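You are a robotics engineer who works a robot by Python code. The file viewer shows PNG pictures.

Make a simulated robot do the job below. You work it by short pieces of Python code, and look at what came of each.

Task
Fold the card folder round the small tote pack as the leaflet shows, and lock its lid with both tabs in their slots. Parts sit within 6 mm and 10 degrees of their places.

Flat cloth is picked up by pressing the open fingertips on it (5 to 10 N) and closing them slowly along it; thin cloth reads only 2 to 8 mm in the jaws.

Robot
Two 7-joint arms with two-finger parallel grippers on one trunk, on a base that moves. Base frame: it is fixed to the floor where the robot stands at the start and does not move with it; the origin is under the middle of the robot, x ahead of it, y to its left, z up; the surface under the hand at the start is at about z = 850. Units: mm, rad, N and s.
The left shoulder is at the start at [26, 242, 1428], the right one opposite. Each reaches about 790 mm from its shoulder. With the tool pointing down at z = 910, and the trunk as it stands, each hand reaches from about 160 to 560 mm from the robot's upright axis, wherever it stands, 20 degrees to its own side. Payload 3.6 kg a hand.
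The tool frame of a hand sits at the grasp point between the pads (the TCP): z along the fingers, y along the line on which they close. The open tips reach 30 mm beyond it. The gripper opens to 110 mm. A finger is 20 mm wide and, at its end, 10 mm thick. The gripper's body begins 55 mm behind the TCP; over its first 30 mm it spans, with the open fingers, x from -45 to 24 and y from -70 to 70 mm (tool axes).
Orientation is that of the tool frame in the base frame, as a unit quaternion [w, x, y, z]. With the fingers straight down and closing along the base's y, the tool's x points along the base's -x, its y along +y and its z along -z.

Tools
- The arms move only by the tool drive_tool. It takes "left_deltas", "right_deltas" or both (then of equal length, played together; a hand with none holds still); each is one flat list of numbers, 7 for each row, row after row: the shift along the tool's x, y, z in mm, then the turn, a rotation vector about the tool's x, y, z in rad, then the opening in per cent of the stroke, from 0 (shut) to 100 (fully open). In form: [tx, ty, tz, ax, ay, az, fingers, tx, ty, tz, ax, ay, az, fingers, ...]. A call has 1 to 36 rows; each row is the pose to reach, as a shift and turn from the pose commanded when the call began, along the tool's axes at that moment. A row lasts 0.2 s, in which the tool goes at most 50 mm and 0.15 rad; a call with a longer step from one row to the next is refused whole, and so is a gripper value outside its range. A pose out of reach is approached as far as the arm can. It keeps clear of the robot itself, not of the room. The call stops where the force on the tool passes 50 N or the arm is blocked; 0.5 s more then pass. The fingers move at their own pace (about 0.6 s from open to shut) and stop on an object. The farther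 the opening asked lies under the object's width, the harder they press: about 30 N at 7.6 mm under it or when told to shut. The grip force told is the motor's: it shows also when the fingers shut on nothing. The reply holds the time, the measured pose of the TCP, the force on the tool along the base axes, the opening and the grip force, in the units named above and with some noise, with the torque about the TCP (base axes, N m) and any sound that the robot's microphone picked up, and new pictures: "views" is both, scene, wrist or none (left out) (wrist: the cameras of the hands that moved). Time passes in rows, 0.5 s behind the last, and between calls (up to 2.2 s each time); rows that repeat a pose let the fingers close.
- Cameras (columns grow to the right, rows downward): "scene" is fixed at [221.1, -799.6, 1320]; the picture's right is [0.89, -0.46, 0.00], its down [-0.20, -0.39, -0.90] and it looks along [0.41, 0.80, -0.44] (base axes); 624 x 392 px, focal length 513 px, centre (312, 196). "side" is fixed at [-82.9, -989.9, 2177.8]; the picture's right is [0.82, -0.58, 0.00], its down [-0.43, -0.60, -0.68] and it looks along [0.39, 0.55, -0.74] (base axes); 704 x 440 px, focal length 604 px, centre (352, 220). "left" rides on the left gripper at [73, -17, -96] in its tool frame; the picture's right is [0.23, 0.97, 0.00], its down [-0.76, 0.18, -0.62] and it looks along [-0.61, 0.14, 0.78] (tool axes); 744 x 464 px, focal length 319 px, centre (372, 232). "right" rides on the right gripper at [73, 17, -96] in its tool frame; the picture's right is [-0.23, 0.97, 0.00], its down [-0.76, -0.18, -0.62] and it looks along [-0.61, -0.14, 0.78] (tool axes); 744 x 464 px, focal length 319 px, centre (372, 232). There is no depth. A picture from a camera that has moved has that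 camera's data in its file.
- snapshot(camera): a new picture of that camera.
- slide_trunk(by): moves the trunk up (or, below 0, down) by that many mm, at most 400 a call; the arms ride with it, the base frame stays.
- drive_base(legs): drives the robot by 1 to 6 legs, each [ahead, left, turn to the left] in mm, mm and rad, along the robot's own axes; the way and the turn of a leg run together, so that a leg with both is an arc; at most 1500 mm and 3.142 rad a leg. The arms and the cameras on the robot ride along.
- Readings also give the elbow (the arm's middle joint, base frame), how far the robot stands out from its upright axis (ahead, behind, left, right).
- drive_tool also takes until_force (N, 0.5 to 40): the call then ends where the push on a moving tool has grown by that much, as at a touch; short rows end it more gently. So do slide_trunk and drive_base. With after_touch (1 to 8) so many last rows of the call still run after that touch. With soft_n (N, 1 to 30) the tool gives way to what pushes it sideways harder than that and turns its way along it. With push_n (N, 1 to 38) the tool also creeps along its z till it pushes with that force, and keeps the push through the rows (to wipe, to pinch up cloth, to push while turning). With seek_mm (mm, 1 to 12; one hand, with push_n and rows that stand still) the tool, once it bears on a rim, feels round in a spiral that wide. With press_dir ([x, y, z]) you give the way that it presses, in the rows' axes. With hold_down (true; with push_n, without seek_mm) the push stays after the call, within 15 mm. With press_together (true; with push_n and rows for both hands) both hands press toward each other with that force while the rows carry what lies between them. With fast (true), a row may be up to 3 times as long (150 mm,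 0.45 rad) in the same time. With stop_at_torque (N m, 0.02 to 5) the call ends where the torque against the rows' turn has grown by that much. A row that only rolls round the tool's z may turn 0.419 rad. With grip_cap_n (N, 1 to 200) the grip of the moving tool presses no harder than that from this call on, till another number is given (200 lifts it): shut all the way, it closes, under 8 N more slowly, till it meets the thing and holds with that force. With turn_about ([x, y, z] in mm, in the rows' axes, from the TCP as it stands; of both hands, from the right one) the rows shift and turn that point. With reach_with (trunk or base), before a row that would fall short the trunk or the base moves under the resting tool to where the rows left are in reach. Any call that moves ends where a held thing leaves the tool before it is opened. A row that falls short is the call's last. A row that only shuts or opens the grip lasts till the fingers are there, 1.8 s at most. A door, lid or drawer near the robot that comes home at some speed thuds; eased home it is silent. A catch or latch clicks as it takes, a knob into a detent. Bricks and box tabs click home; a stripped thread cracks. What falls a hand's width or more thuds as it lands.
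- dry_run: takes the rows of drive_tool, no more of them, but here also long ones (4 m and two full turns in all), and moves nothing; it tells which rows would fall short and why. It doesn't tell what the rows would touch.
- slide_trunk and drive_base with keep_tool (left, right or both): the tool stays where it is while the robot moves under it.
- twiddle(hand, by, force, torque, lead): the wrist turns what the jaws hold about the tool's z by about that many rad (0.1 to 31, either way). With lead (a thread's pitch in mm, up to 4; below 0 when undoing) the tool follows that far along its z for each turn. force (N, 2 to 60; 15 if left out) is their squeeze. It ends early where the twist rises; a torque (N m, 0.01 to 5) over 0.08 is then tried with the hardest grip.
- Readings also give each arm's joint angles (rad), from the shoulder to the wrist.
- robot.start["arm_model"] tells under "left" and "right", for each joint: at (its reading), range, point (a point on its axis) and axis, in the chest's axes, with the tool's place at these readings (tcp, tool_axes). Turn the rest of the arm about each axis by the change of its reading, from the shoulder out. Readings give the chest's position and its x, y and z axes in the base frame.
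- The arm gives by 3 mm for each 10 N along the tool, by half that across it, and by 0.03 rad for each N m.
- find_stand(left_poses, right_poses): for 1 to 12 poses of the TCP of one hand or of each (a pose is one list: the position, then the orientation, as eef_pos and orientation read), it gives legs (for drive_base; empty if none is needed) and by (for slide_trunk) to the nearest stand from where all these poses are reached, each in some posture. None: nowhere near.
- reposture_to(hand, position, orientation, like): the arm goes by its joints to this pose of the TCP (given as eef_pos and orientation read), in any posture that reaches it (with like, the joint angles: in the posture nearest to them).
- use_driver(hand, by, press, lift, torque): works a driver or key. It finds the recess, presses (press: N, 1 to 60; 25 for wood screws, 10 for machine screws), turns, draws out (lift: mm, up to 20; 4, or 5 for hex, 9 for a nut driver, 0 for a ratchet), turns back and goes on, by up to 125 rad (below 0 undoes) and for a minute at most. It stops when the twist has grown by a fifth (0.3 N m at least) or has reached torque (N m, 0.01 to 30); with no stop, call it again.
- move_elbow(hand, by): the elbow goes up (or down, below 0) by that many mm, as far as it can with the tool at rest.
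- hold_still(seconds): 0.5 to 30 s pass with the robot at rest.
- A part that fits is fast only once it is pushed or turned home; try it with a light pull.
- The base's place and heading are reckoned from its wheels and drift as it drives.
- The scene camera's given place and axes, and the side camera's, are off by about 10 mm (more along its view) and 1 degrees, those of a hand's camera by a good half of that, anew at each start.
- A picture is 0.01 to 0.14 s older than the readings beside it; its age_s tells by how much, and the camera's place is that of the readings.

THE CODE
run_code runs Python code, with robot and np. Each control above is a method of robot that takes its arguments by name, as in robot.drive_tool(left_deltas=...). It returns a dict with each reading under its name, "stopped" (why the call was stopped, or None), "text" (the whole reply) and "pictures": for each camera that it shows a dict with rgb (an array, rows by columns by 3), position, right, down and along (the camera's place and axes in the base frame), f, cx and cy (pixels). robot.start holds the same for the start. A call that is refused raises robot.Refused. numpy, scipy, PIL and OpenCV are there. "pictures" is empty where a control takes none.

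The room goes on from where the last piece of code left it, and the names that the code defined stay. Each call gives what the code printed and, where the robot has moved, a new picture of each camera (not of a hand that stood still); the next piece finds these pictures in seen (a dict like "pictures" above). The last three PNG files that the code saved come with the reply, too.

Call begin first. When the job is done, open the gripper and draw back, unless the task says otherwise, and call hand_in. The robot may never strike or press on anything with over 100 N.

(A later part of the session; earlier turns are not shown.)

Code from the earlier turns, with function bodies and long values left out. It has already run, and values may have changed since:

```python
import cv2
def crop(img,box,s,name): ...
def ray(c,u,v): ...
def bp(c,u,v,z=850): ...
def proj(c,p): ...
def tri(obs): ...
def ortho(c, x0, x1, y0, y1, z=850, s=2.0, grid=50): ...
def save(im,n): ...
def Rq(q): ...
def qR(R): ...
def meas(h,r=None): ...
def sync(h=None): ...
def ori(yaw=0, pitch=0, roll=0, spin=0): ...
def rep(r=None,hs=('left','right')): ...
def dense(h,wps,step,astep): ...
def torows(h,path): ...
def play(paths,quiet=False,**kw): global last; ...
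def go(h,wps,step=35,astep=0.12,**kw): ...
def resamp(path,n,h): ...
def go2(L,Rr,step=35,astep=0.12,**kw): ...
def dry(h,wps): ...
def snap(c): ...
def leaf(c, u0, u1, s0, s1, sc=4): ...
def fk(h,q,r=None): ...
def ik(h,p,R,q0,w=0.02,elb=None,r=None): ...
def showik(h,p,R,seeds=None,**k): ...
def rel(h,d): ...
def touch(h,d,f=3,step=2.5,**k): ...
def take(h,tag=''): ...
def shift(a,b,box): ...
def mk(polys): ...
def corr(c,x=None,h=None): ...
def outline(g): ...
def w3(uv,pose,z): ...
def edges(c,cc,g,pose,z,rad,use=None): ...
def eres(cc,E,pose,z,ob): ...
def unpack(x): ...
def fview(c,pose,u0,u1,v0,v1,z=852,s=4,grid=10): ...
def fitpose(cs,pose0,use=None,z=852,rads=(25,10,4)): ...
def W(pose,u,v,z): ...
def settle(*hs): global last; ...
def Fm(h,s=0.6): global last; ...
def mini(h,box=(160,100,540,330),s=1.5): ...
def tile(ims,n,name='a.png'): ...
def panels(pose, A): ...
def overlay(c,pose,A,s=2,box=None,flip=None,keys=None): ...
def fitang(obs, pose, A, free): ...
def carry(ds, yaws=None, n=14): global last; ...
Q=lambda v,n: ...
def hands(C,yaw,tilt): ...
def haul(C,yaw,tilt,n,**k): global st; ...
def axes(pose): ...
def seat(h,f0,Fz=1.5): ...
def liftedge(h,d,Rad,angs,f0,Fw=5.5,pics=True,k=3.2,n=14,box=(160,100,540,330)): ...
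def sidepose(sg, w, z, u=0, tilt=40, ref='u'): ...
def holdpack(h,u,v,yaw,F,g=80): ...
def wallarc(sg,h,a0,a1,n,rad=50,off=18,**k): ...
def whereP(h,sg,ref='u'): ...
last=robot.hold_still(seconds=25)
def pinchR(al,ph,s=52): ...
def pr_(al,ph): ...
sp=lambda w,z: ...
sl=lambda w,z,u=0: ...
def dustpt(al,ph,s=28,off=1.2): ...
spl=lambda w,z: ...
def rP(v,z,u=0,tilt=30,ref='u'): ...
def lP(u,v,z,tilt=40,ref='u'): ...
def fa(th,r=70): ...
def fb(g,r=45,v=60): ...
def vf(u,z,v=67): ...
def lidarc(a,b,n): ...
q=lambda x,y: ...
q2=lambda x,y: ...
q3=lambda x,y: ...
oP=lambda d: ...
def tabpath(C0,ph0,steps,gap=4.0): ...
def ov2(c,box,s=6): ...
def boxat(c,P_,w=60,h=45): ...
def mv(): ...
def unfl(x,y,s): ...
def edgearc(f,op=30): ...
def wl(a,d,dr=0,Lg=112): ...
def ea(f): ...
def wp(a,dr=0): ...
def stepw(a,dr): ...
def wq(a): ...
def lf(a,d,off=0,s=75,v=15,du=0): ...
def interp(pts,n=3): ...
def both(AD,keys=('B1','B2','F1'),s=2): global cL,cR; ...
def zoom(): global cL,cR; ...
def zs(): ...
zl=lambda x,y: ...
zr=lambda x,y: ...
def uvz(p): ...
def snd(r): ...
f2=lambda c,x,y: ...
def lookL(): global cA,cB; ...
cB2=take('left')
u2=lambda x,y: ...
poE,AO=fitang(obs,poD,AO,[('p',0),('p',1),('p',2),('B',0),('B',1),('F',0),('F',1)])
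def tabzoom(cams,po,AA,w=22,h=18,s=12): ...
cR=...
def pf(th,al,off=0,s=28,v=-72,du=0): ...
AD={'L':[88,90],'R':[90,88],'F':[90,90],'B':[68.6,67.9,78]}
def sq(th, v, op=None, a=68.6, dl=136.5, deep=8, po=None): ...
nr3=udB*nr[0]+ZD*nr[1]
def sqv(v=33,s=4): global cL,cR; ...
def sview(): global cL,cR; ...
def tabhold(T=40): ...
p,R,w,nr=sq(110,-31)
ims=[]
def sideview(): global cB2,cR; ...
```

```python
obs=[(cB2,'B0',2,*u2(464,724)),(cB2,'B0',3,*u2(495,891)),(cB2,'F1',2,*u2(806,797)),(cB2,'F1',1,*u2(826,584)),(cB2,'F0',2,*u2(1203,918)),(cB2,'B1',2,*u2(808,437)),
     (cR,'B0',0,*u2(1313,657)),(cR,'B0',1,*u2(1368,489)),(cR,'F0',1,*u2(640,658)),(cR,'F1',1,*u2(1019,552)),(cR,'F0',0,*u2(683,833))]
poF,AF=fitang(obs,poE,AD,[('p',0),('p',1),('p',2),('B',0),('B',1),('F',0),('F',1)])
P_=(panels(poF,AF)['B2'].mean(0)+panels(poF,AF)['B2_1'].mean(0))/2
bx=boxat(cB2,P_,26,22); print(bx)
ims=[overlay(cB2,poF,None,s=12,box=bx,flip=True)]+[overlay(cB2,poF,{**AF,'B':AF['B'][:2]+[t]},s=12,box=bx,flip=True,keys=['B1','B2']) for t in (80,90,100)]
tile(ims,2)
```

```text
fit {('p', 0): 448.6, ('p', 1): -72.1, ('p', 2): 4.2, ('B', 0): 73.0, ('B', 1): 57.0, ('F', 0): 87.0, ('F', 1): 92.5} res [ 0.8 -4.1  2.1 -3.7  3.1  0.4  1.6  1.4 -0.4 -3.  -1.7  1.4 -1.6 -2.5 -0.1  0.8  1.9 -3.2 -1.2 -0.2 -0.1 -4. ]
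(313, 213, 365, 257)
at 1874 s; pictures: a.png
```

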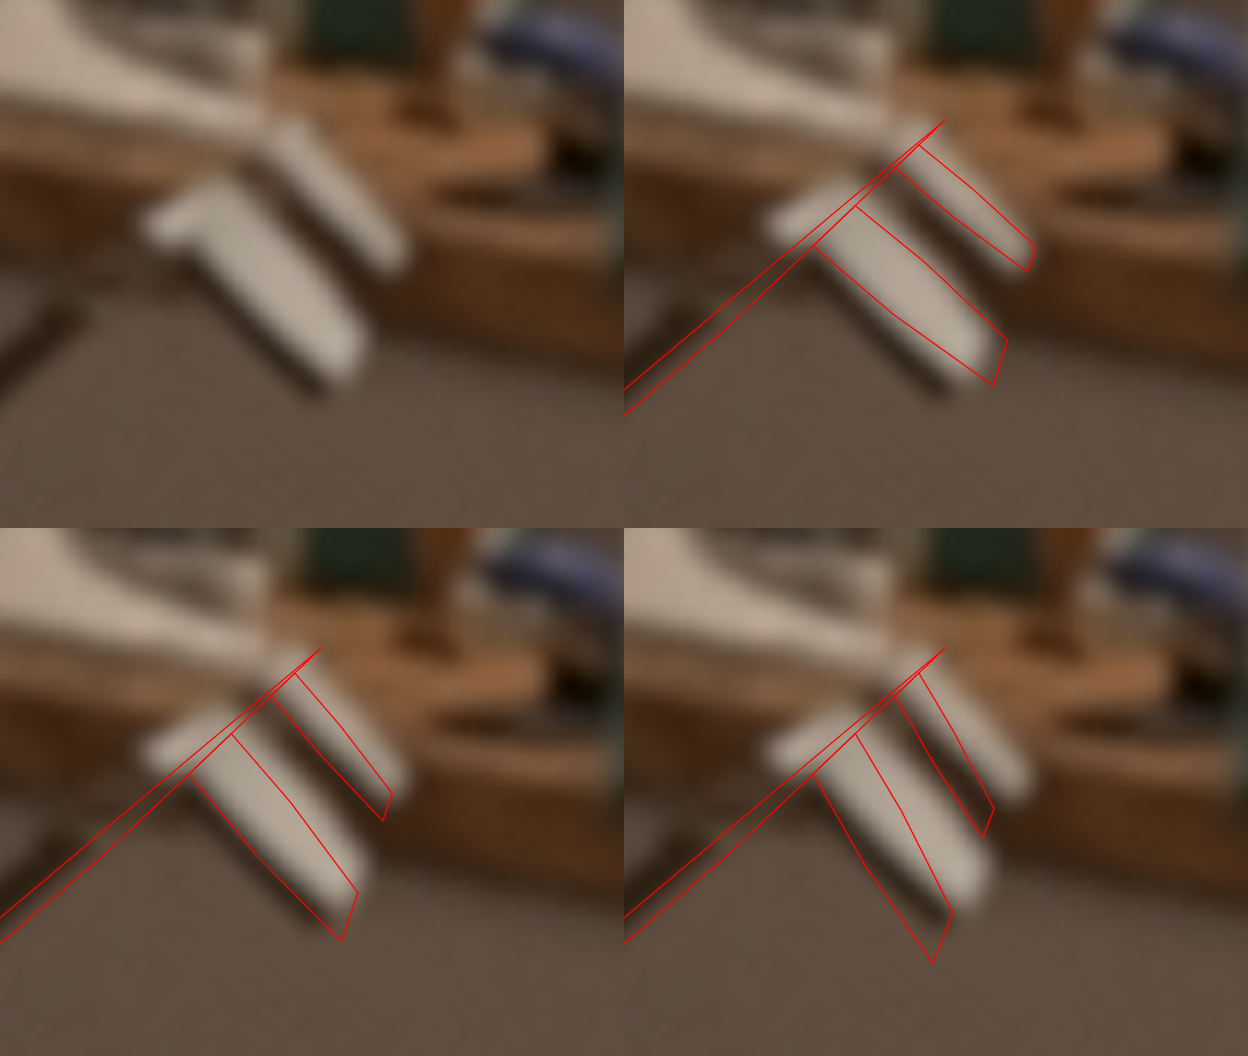

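```python
poD=np.array([448.4,-72.1,4.0]); udB,vdB=axes(poD); pose=poD.copy(); udir,vdir=udB,vdB
RC=ori(4.0,15)
pth=[(73,130),(81,141),(87,151),(90,161),(90,170)]
go('left',[(W(poD,25,110,1000),ori(4-90,25),0),(W(poD,45,80,1030),ori(4-70,15),0),(W(poD,60,20,1030),RC,0),lf(73,130,18)],quiet=True)
go('left',[lf(73,130,5),lf(73,130)]+[lf(a,d) for a,d in interp(pth)],step=5,until_force=6)
print(Fm('left'),last['right_wrist_force'])
zs()
```

```text
t 1883.3 stopped: None stands [481.0, 272.0, 491.0, 391.0]
  left p [451.  -55.9 938.3] F [-0.3 -0.1  0.9] T [0.01, 0.02, -0.01] w 0.4 23.4 elb [ 337.1  221.1 1163.4] j [1.88, 0.71, -1.78, 2.17, 1.82, -1.68, 2.07]
[0.7 0.3 1. ] [0.3, -0.5, 6.9]
at 1884 s; pictures: scene, left, side, a.png
```

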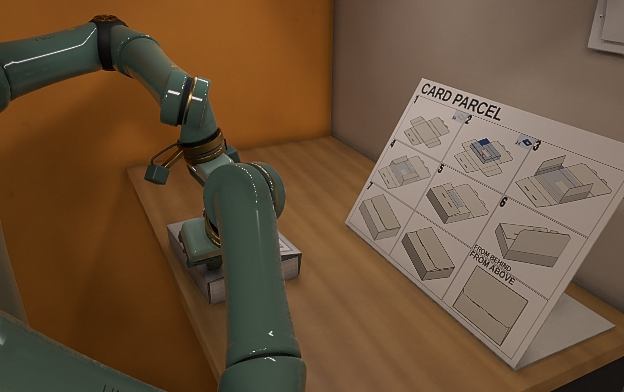

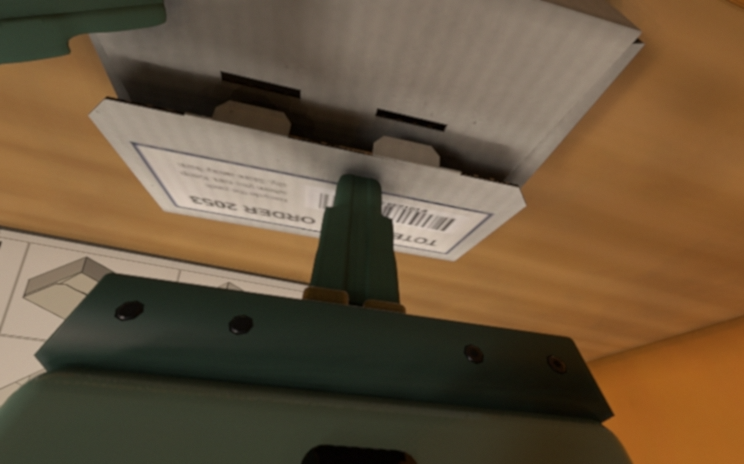

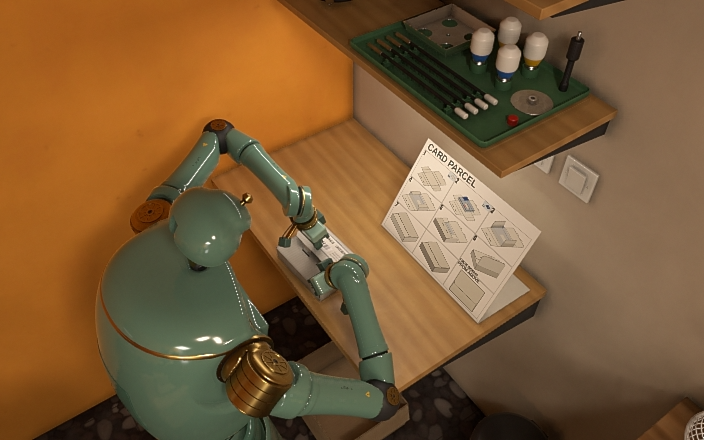

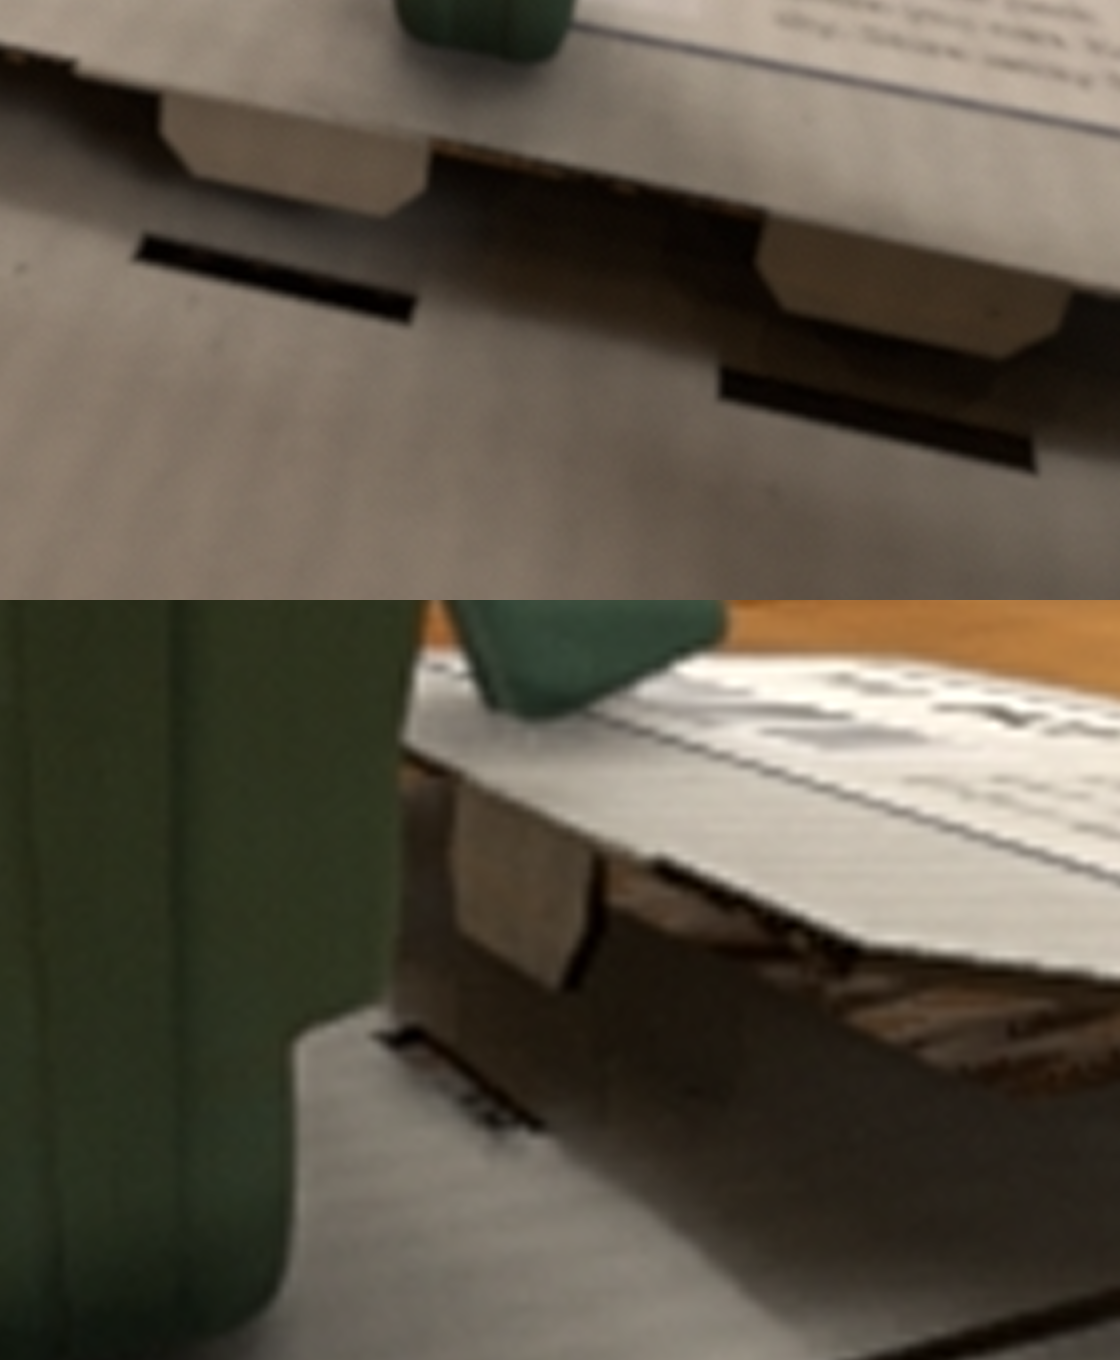

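```python
def uvz(p): q=p-[poD[0],poD[1],851]; return np.array([q@udB,q@vdB,q[2]]).round(1)
P={}
for n,a,b in [('tip far',(783,310),(460,928)),('tip near',(1003,360),(560,990)),('slot far front',(719,398),(372,1038)),('slot far back',(722,365),(418,1026)),('slot near back',(1033,438),(553,1130)),('root far',(765,212),(460,780)),('root near',(1070,288),(596,848))]:
    P[n],e=tri([zl(*a),zr(*b)]); print(n,uvz(P[n]),e)
zt=P['tip near'][2]; zsl=P['slot far back'][2]
for n,a,z in [('Ltip1',(193,176),zt),('Ltip2',(385,217),zt),('Lslot ff',(135,261),zsl),('Lslot fr',(411,324),zsl),('Lslot bl',(147,234),zsl),('Lslot br',(416,294),zsl)]:
    print(n,uvz(bp(*zl(*a),z)))
```

```text
tip far [-16.7 -21.5  48.2] [array([0. , 0.1]), array([0., 0.])]
tip near [-16.4 -43.7  47.9] [array([-0. ,  0.3]), array([ 0.1, -0.1])]
slot far front [-23.3 -16.7  39.7] [array([ 0.2, -0.8]), array([-0.4,  0.4])]
slot far back [-19.6 -16.8  40. ] [array([ 0.2, -0.6]), array([-0.3,  0.3])]
slot near back [-19.5 -48.8  40. ] [array([ 0.1, -0.3]), array([-0.2,  0.2])]
root far [-13.7 -17.2  58.9] [array([ 0.2, -0.6]), array([-0.3,  0.3])]
root near [-13.9 -47.3  58.1] [array([-0. ,  0.2]), array([ 0.1, -0.1])]
Ltip1 [-16.4  43.6  47.9]
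Ltip2 [-16.1  21.6  47.9]
Lslot ff [-23.3  48.3  40. ]
Lslot fr [-23.   16.6  40. ]
Lslot bl [-19.7  48.4  40. ]
Lslot br [-19.3  16.9  40. ]
at 1884 s; pictures: none, as the robot has not moved
```

```python
go('right',[(rel('right',2*udB+[0,0,-0.5]),)],step=1,quiet=True)
go('left',[lf(90,171,du=-2),lf(90,172.5,du=-3.3),lf(90,174,du=-3.3)],step=1.5,until_force=3)
print(Fm('left'),last['right_wrist_force'])
zs()
```

```text
t 1886.5 stopped: None stands [476.0, 272.0, 492.0, 391.0]
  left p [446.6 -55.5 933.9] F [0.2 0.3 0.7] T [0.01, -0.02, -0.02] w 0.4 23.5 elb [ 338.7  223.6 1163.7] j [1.88, 0.71, -1.79, 2.19, 1.81, -1.68, 2.09]
[ 0.  -0.9  0.2] [-1.6, 0.6, 9.4]
at 1887 s; pictures: scene, left, side, a.png
```

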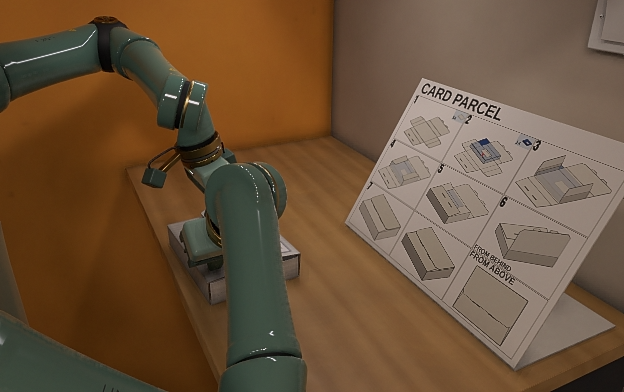

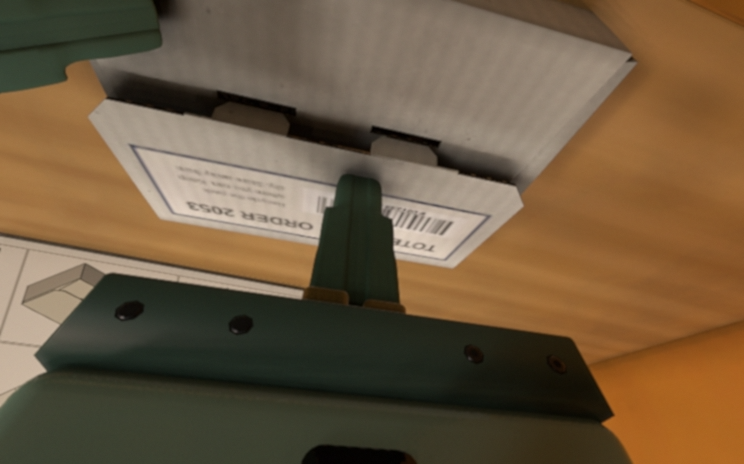

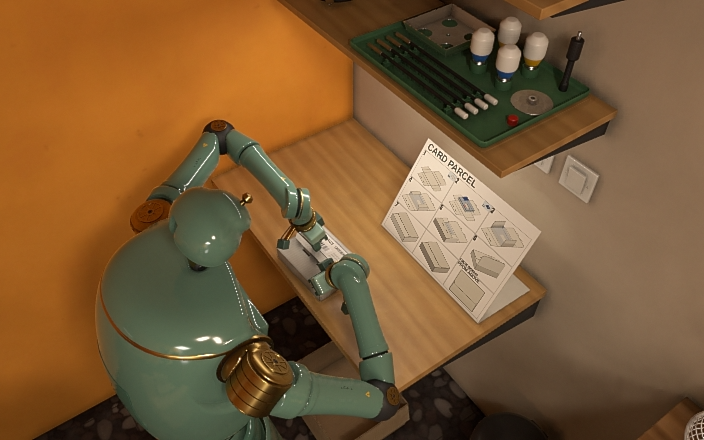

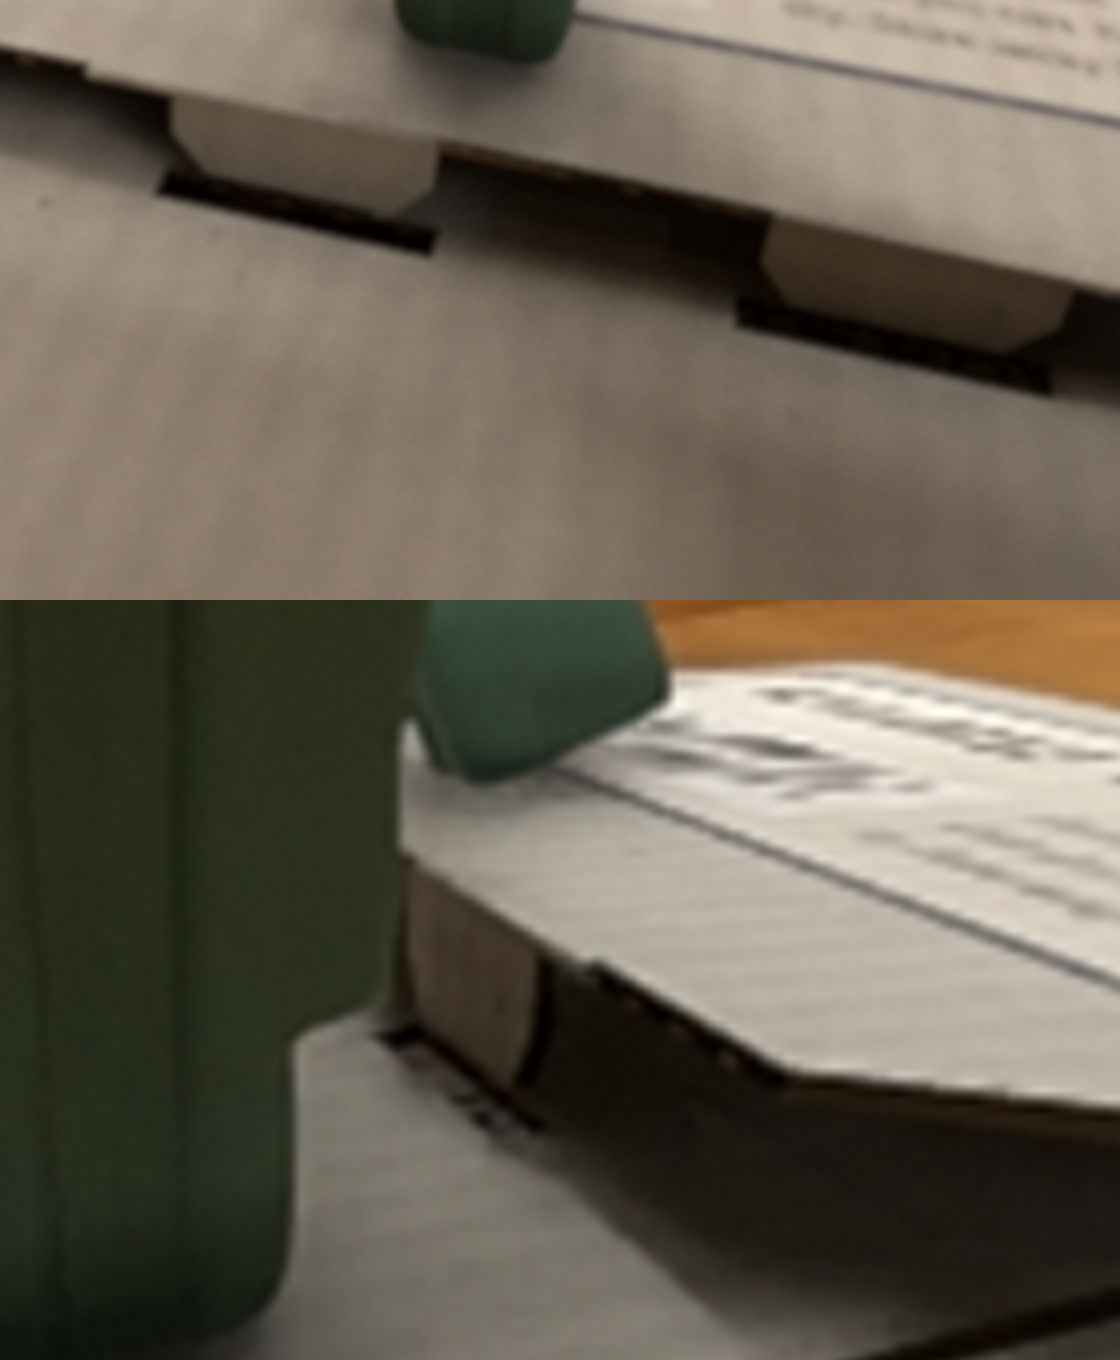

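```python
for n,a,b in [('tip far',(790,303),(422,1018)),('tip near',(1010,353),(512,1086)),('slot far front',(736,325),(372,1038)),('slot far back',(738,295),(418,1026)),('slot near back',(1050,365),(553,1130))]:
    P[n],e=tri([zl(*a),zr(*b)]); print(n,uvz(P[n]),e)
off=(P['tip far']+P['tip near'])@udB/2+0.75-(P['slot far front']+P['slot far back'])@udB/2; print('tab centre - slot centre',off)
du=-3.3-np.clip(off,0,2.0)
ims=[]
for d in (174.5,175.7,177):
    go('left',[lf(90,d,du=du)],step=1,until_force=3,quiet=True); s1=snd(last); st_=last['stopped']
    F=Fm('left'); print(d,last['left_eef_pos'][2],F,s1,st_)
    if st_: break
zs()
```

```text
tip far [-19.3 -22.   41.3] [array([ 0.1, -1. ]), array([-0.4,  0.4])]
tip near [-19.5 -44.7  41.7] [array([ 0.1, -0.8]), array([-0.4,  0.4])]
slot far front [-22.1 -16.8  39.1] [array([ 0.2, -1.4]), array([-0.6,  0.6])]
slot far back [-18.3 -16.8  39.3] [array([ 0.2, -1.1]), array([-0.5,  0.5])]
slot near back [-18.4 -49.6  39.6] [array([ 0.1, -0.9]), array([-0.5,  0.5])]
tab centre - slot centre 1.585491760469381
174.5 933.8 [0.1 0.  1. ] [] None
175.7 931.4 [0.3 0.1 1.1] [] stopped in row 2 (left hand): the force on the tool changed by as much as was asked; the commanded pose now lies on the row's line, as far along as the tool got
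at 1891 s; pictures: scene, side, a.png
```

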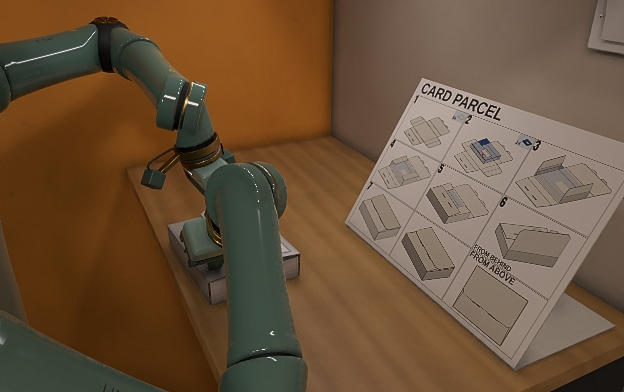

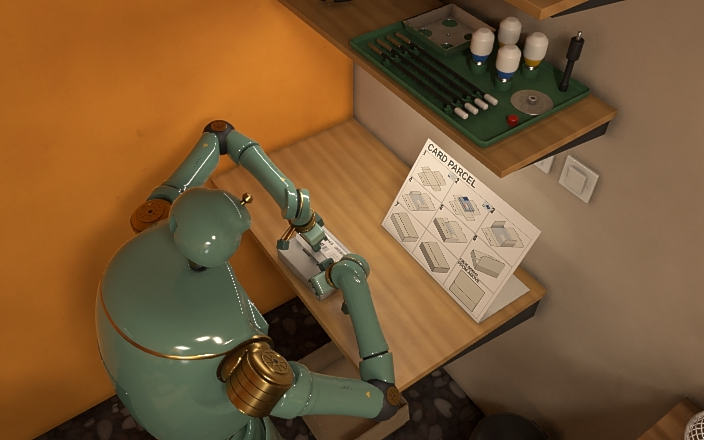

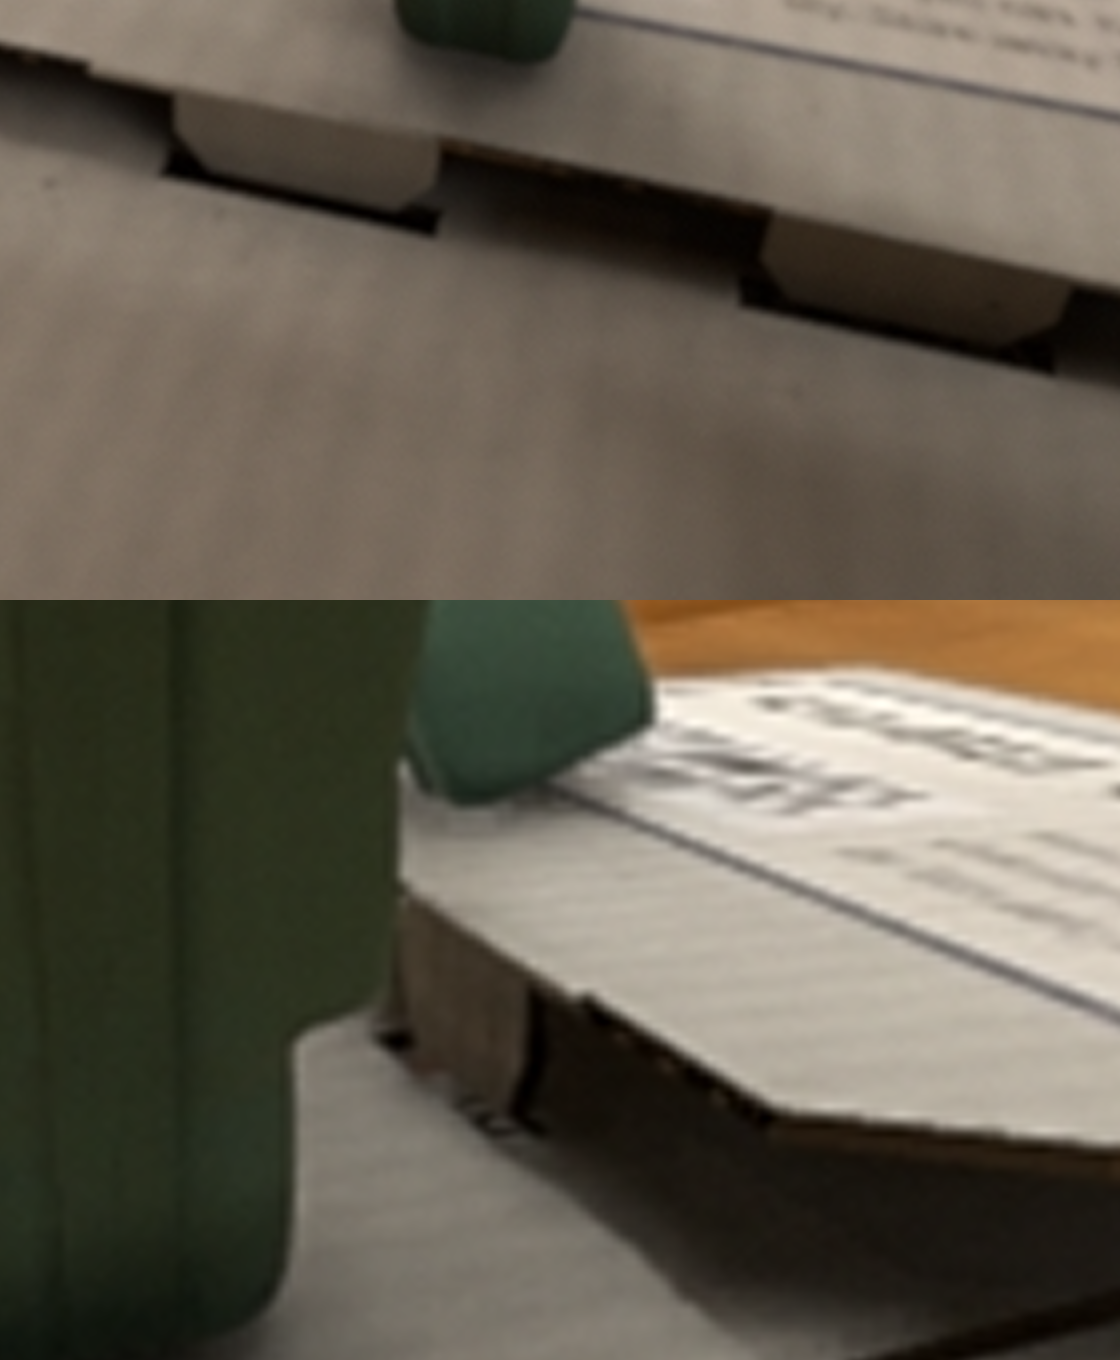

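```python
go('right',[(rel('right',1.0*udB),)],step=1,quiet=True)
ims=[]
for d in (175.7,176.6,177.5,178.3,179.1,179.9):
    go('left',[lf(90,d,du=du-0.4)],step=1,until_force=4,quiet=True); s1=snd(last); st_=last['stopped']
    F=Fm('left'); print(d,last['left_eef_pos'][2],F,s1,snd(last),st_)
    cL=take('left'); im=overlay(cL,poD,None,s=2.2,box=(200,80,480,170),flip=True); cv2.putText(im,str(d),(5,190),0,0.6,(255,255,0),1); ims.append(im)
    if st_: break
tile(ims,2,'b.png'); zs()
```

```text
175.7 932.8 [ 0.5 -1.   0.3] [] [] stopped in row 3 (left hand): the force on the tool changed by as much as was asked; the commanded pose now lies on the row's line, as far along as the tool got
at 1893 s; pictures: scene, side, b.png, a.png
```

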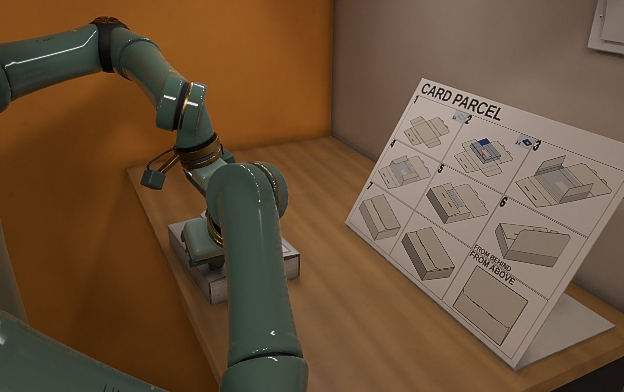

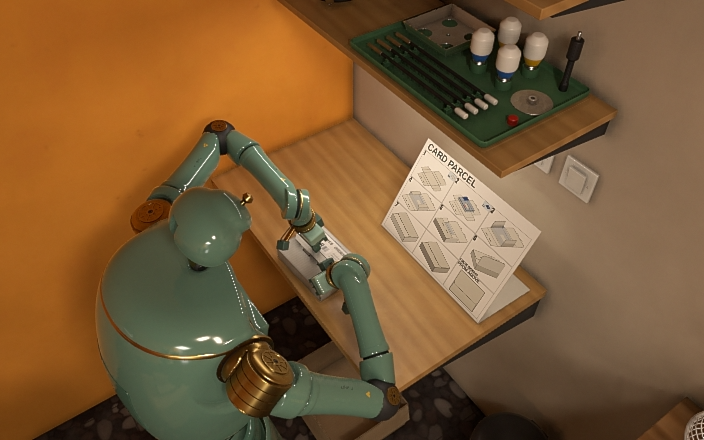

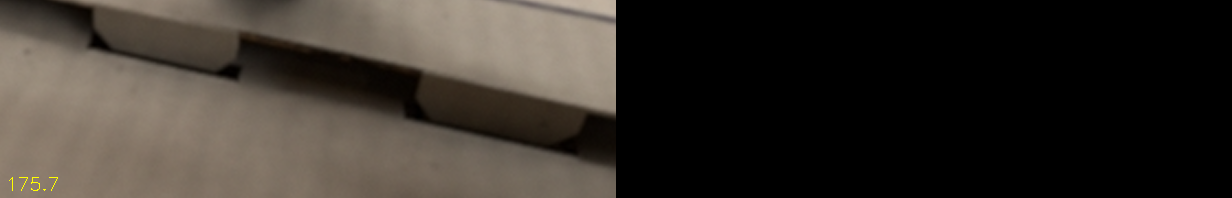

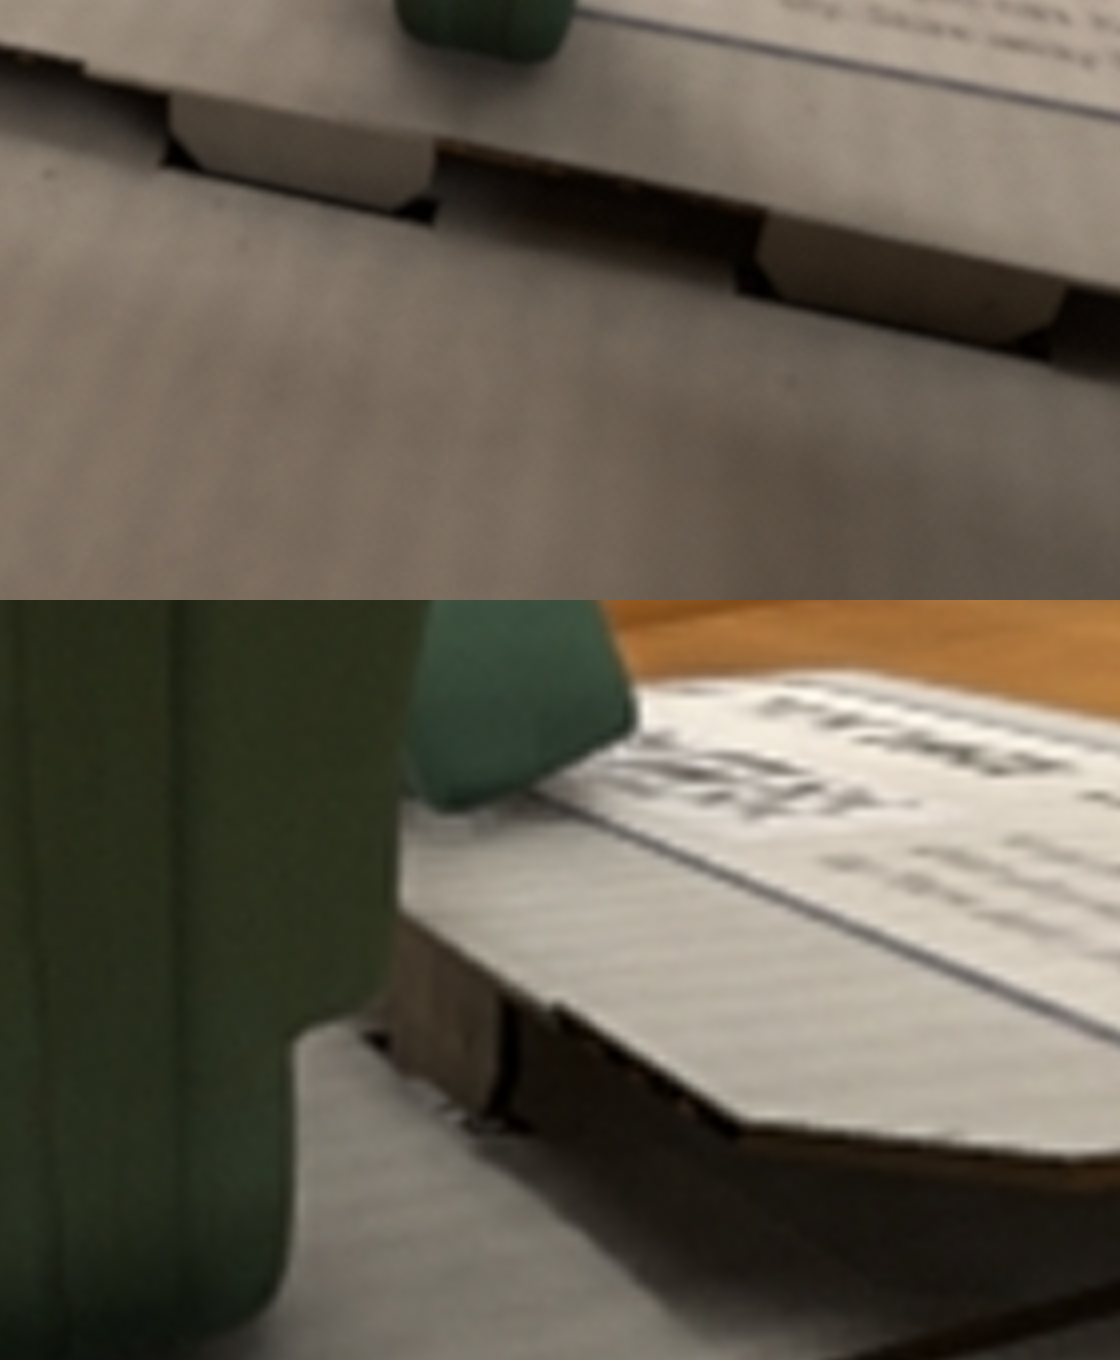

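```python
ims=[]
for d in (176.4,177.1,177.8,178.5,179.2,179.9,180.6,181.3):
    go('left',[lf(90,d,du=du-0.4)],step=1,quiet=True); s1=snd(last)
    F=Fm('left'); print(d,last['left_eef_pos'][2],F,s1,snd(last))
    cL=take('left'); im=overlay(cL,poD,None,s=2.2,box=(200,80,480,170),flip=True); cv2.putText(im,str(d),(5,190),0,0.6,(255,255,0),1); ims.append(im)
    if F[2]>4.5: break
tile(ims,2,'b.png'); zs()
```

```text
176.4 928.7 [0.5 0.7 0.3] [] []
177.1 927.3 [-0.7 -0.2  1.2] [] []
177.8 925.8 [-0.3 -1.1  0.8] ['heard: click, click'] []
178.5 925.9 [-0.6 -0.3  0.6] [] []
179.2 925.9 [-0.6  0.5  0.2] [] []
179.9 925.0 [ 0.4 -0.8  0.5] [] ['heard: click']
180.6 925.0 [ 0.1 -0.9  0.7] [] []
181.3 924.6 [-0.7  0.   3.3] [] []
at 1902 s; pictures: scene, left, side, b.png, a.png
```

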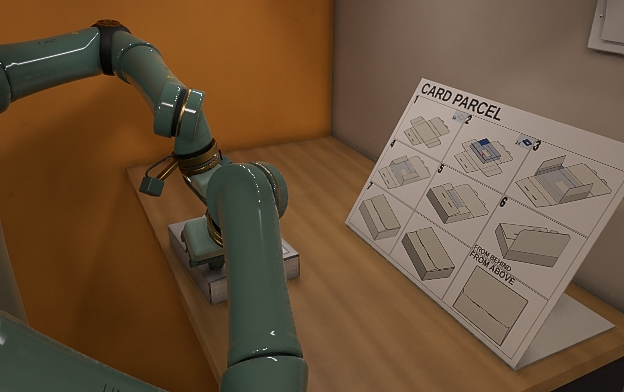

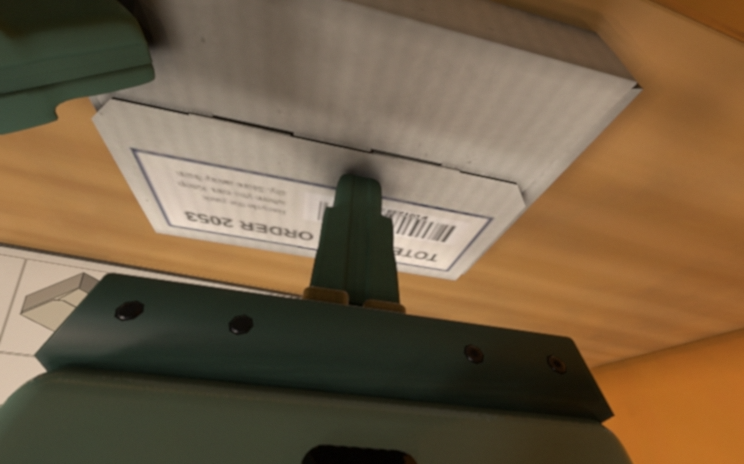

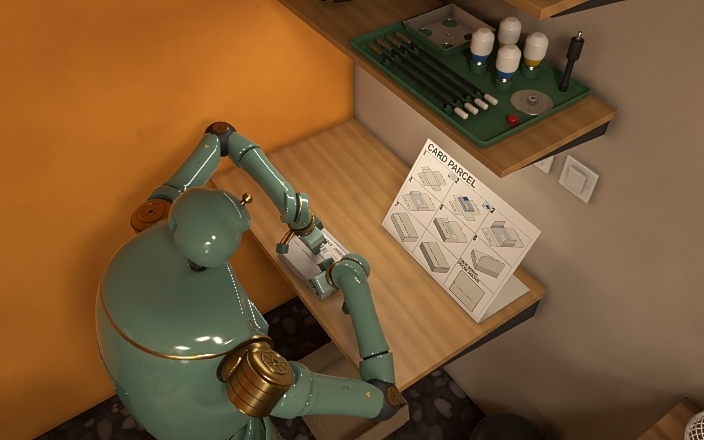

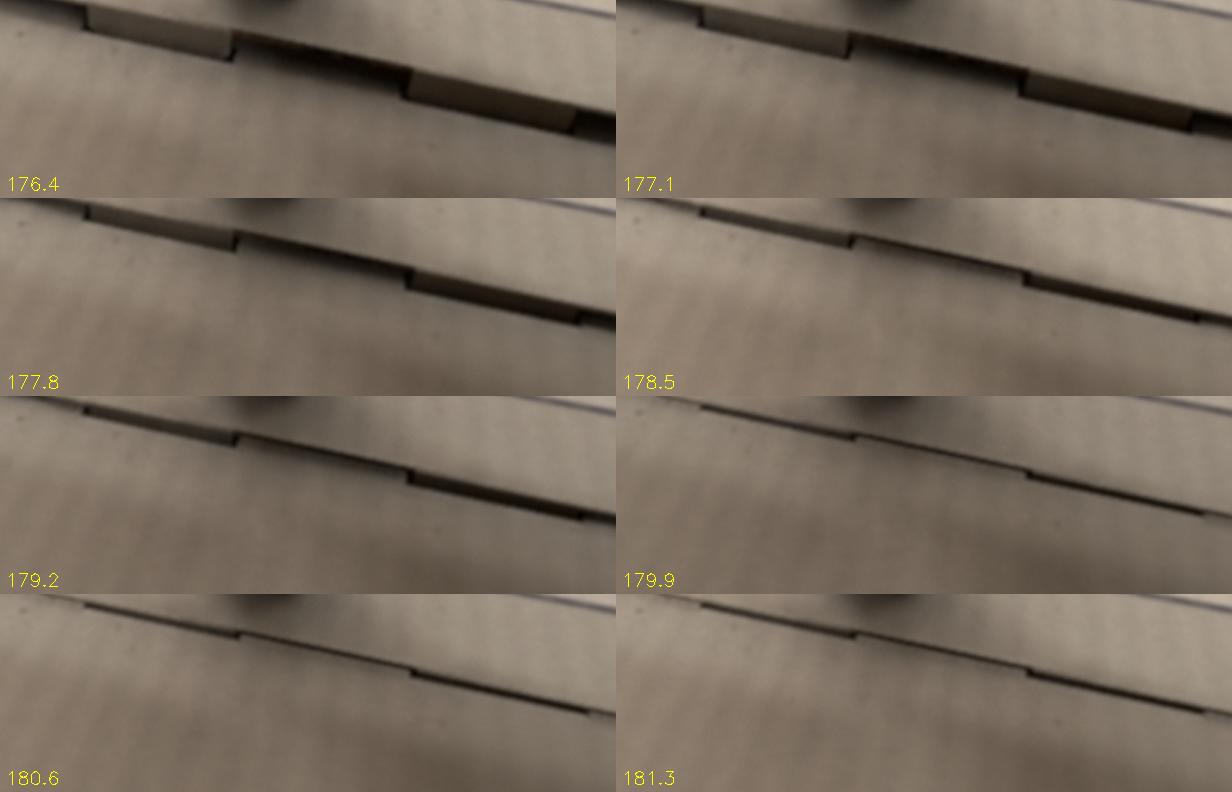

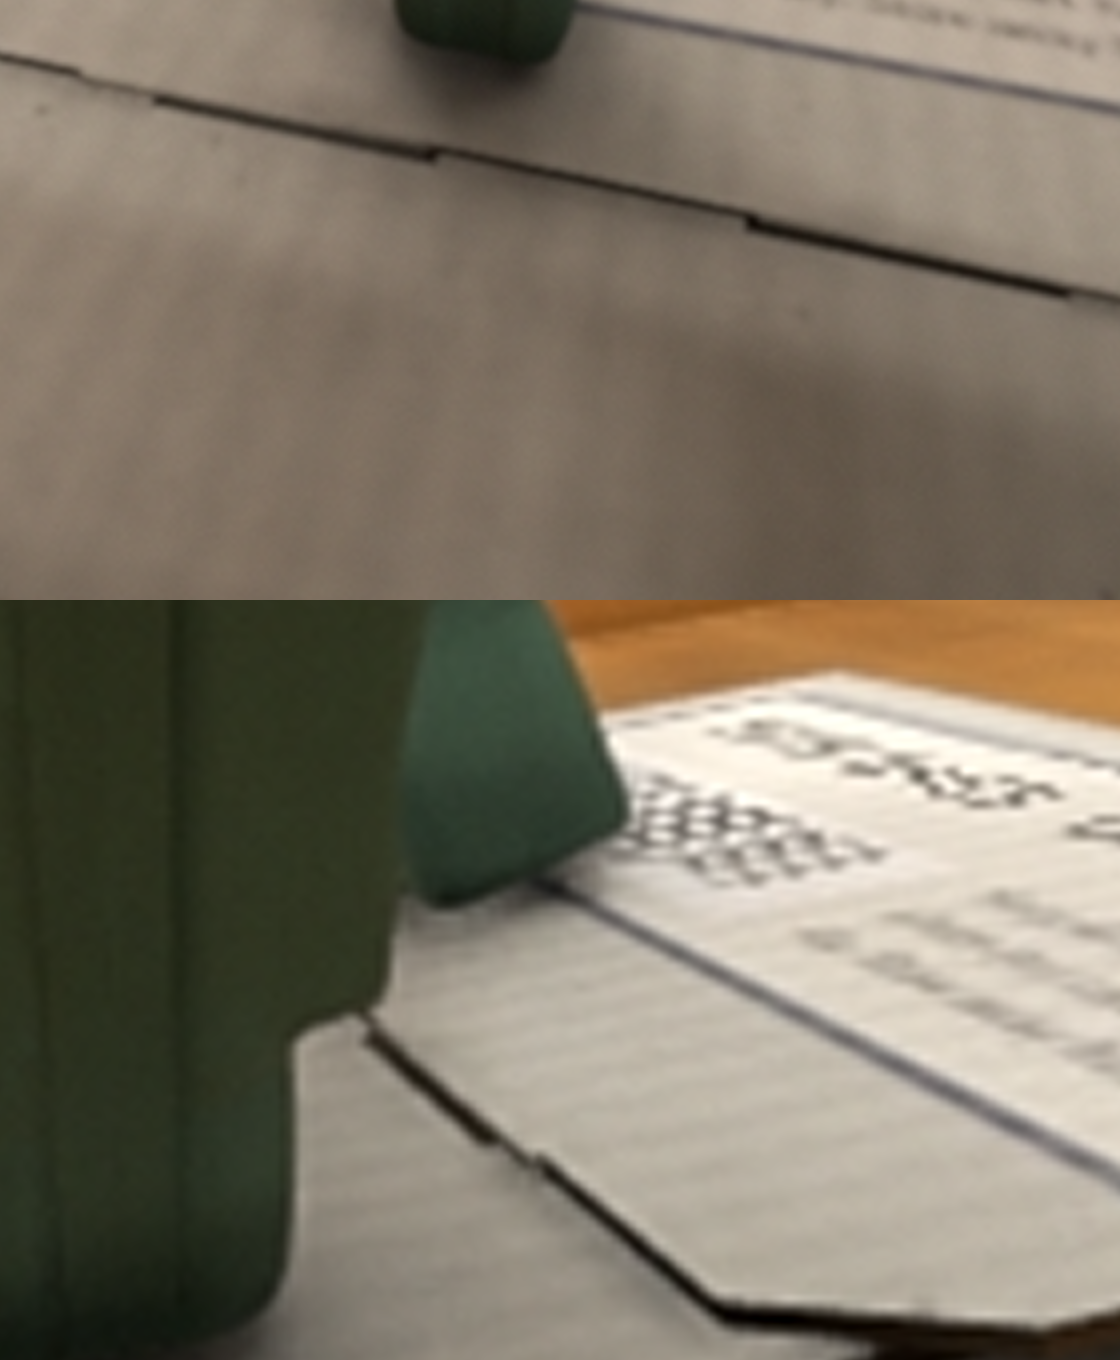

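```python
du2=du-0.4
for d in (182.3,183.3):
    go('left',[lf(90,d,du=du2)],step=1,quiet=True); s1=snd(last); print(d,Fm('left'),s1,snd(last))
for k in range(2): print(Fm('left',25),snd(last))
ims=[]
for d in (182,181,180.3,179.6,178.9,178.2,177.5,176.5):
    go('left',[lf(90,d,du=du2)],step=1,quiet=True); s1=snd(last)
    F=Fm('left',1); print(d,last['left_eef_pos'][2],F,s1,snd(last),last['right_wrist_force'])
    cL=take('left'); im=overlay(cL,poD,None,s=2.2,box=(200,80,480,170),flip=True); cv2.putText(im,str(d),(5,190),0,0.6,(255,255,0),1); ims.append(im)
tile(ims,2,'b.png'); zs()
```

```text
182.3 [-0.8  0.3  6.4] [] []
183.3 [-0.5 -0.9  9.7] [] []
[-0.9 -0.5 10.3] []
[ 0.  -0.5 11.8] []
182 925.0 [1.  0.5 3.6] [] [] [-0.5, 0.2, 0.5]
181 923.1 [1.1 1.1 2.4] ['heard: click, click'] [] [-0.3, -0.4, 1.1]
180.3 923.2 [ 0.4 -1.2  0.5] ['heard: click, click, click'] [] [-0.8, 0.3, 2.1]
179.6 924.7 [0.5 0.2 0.4] ['heard: click'] [] [-0.2, 0.6, 2.1]
178.9 925.2 [0.1 0.2 0.4] [] [] [-0.5, -0.3, 1.9]
178.2 925.7 [0.5 0.4 0. ] [] [] [-0.1, 0.6, 2.5]
177.5 928.5 [-0.7  0.1 -0.1] [] [] [0.3, -0.3, 2.0]
176.5 928.1 [ 0.1 -0.1  0.4] [] [] [-1.1, -0.4, 2.4]
at 1966 s; pictures: scene, left, side, b.png, a.png
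```

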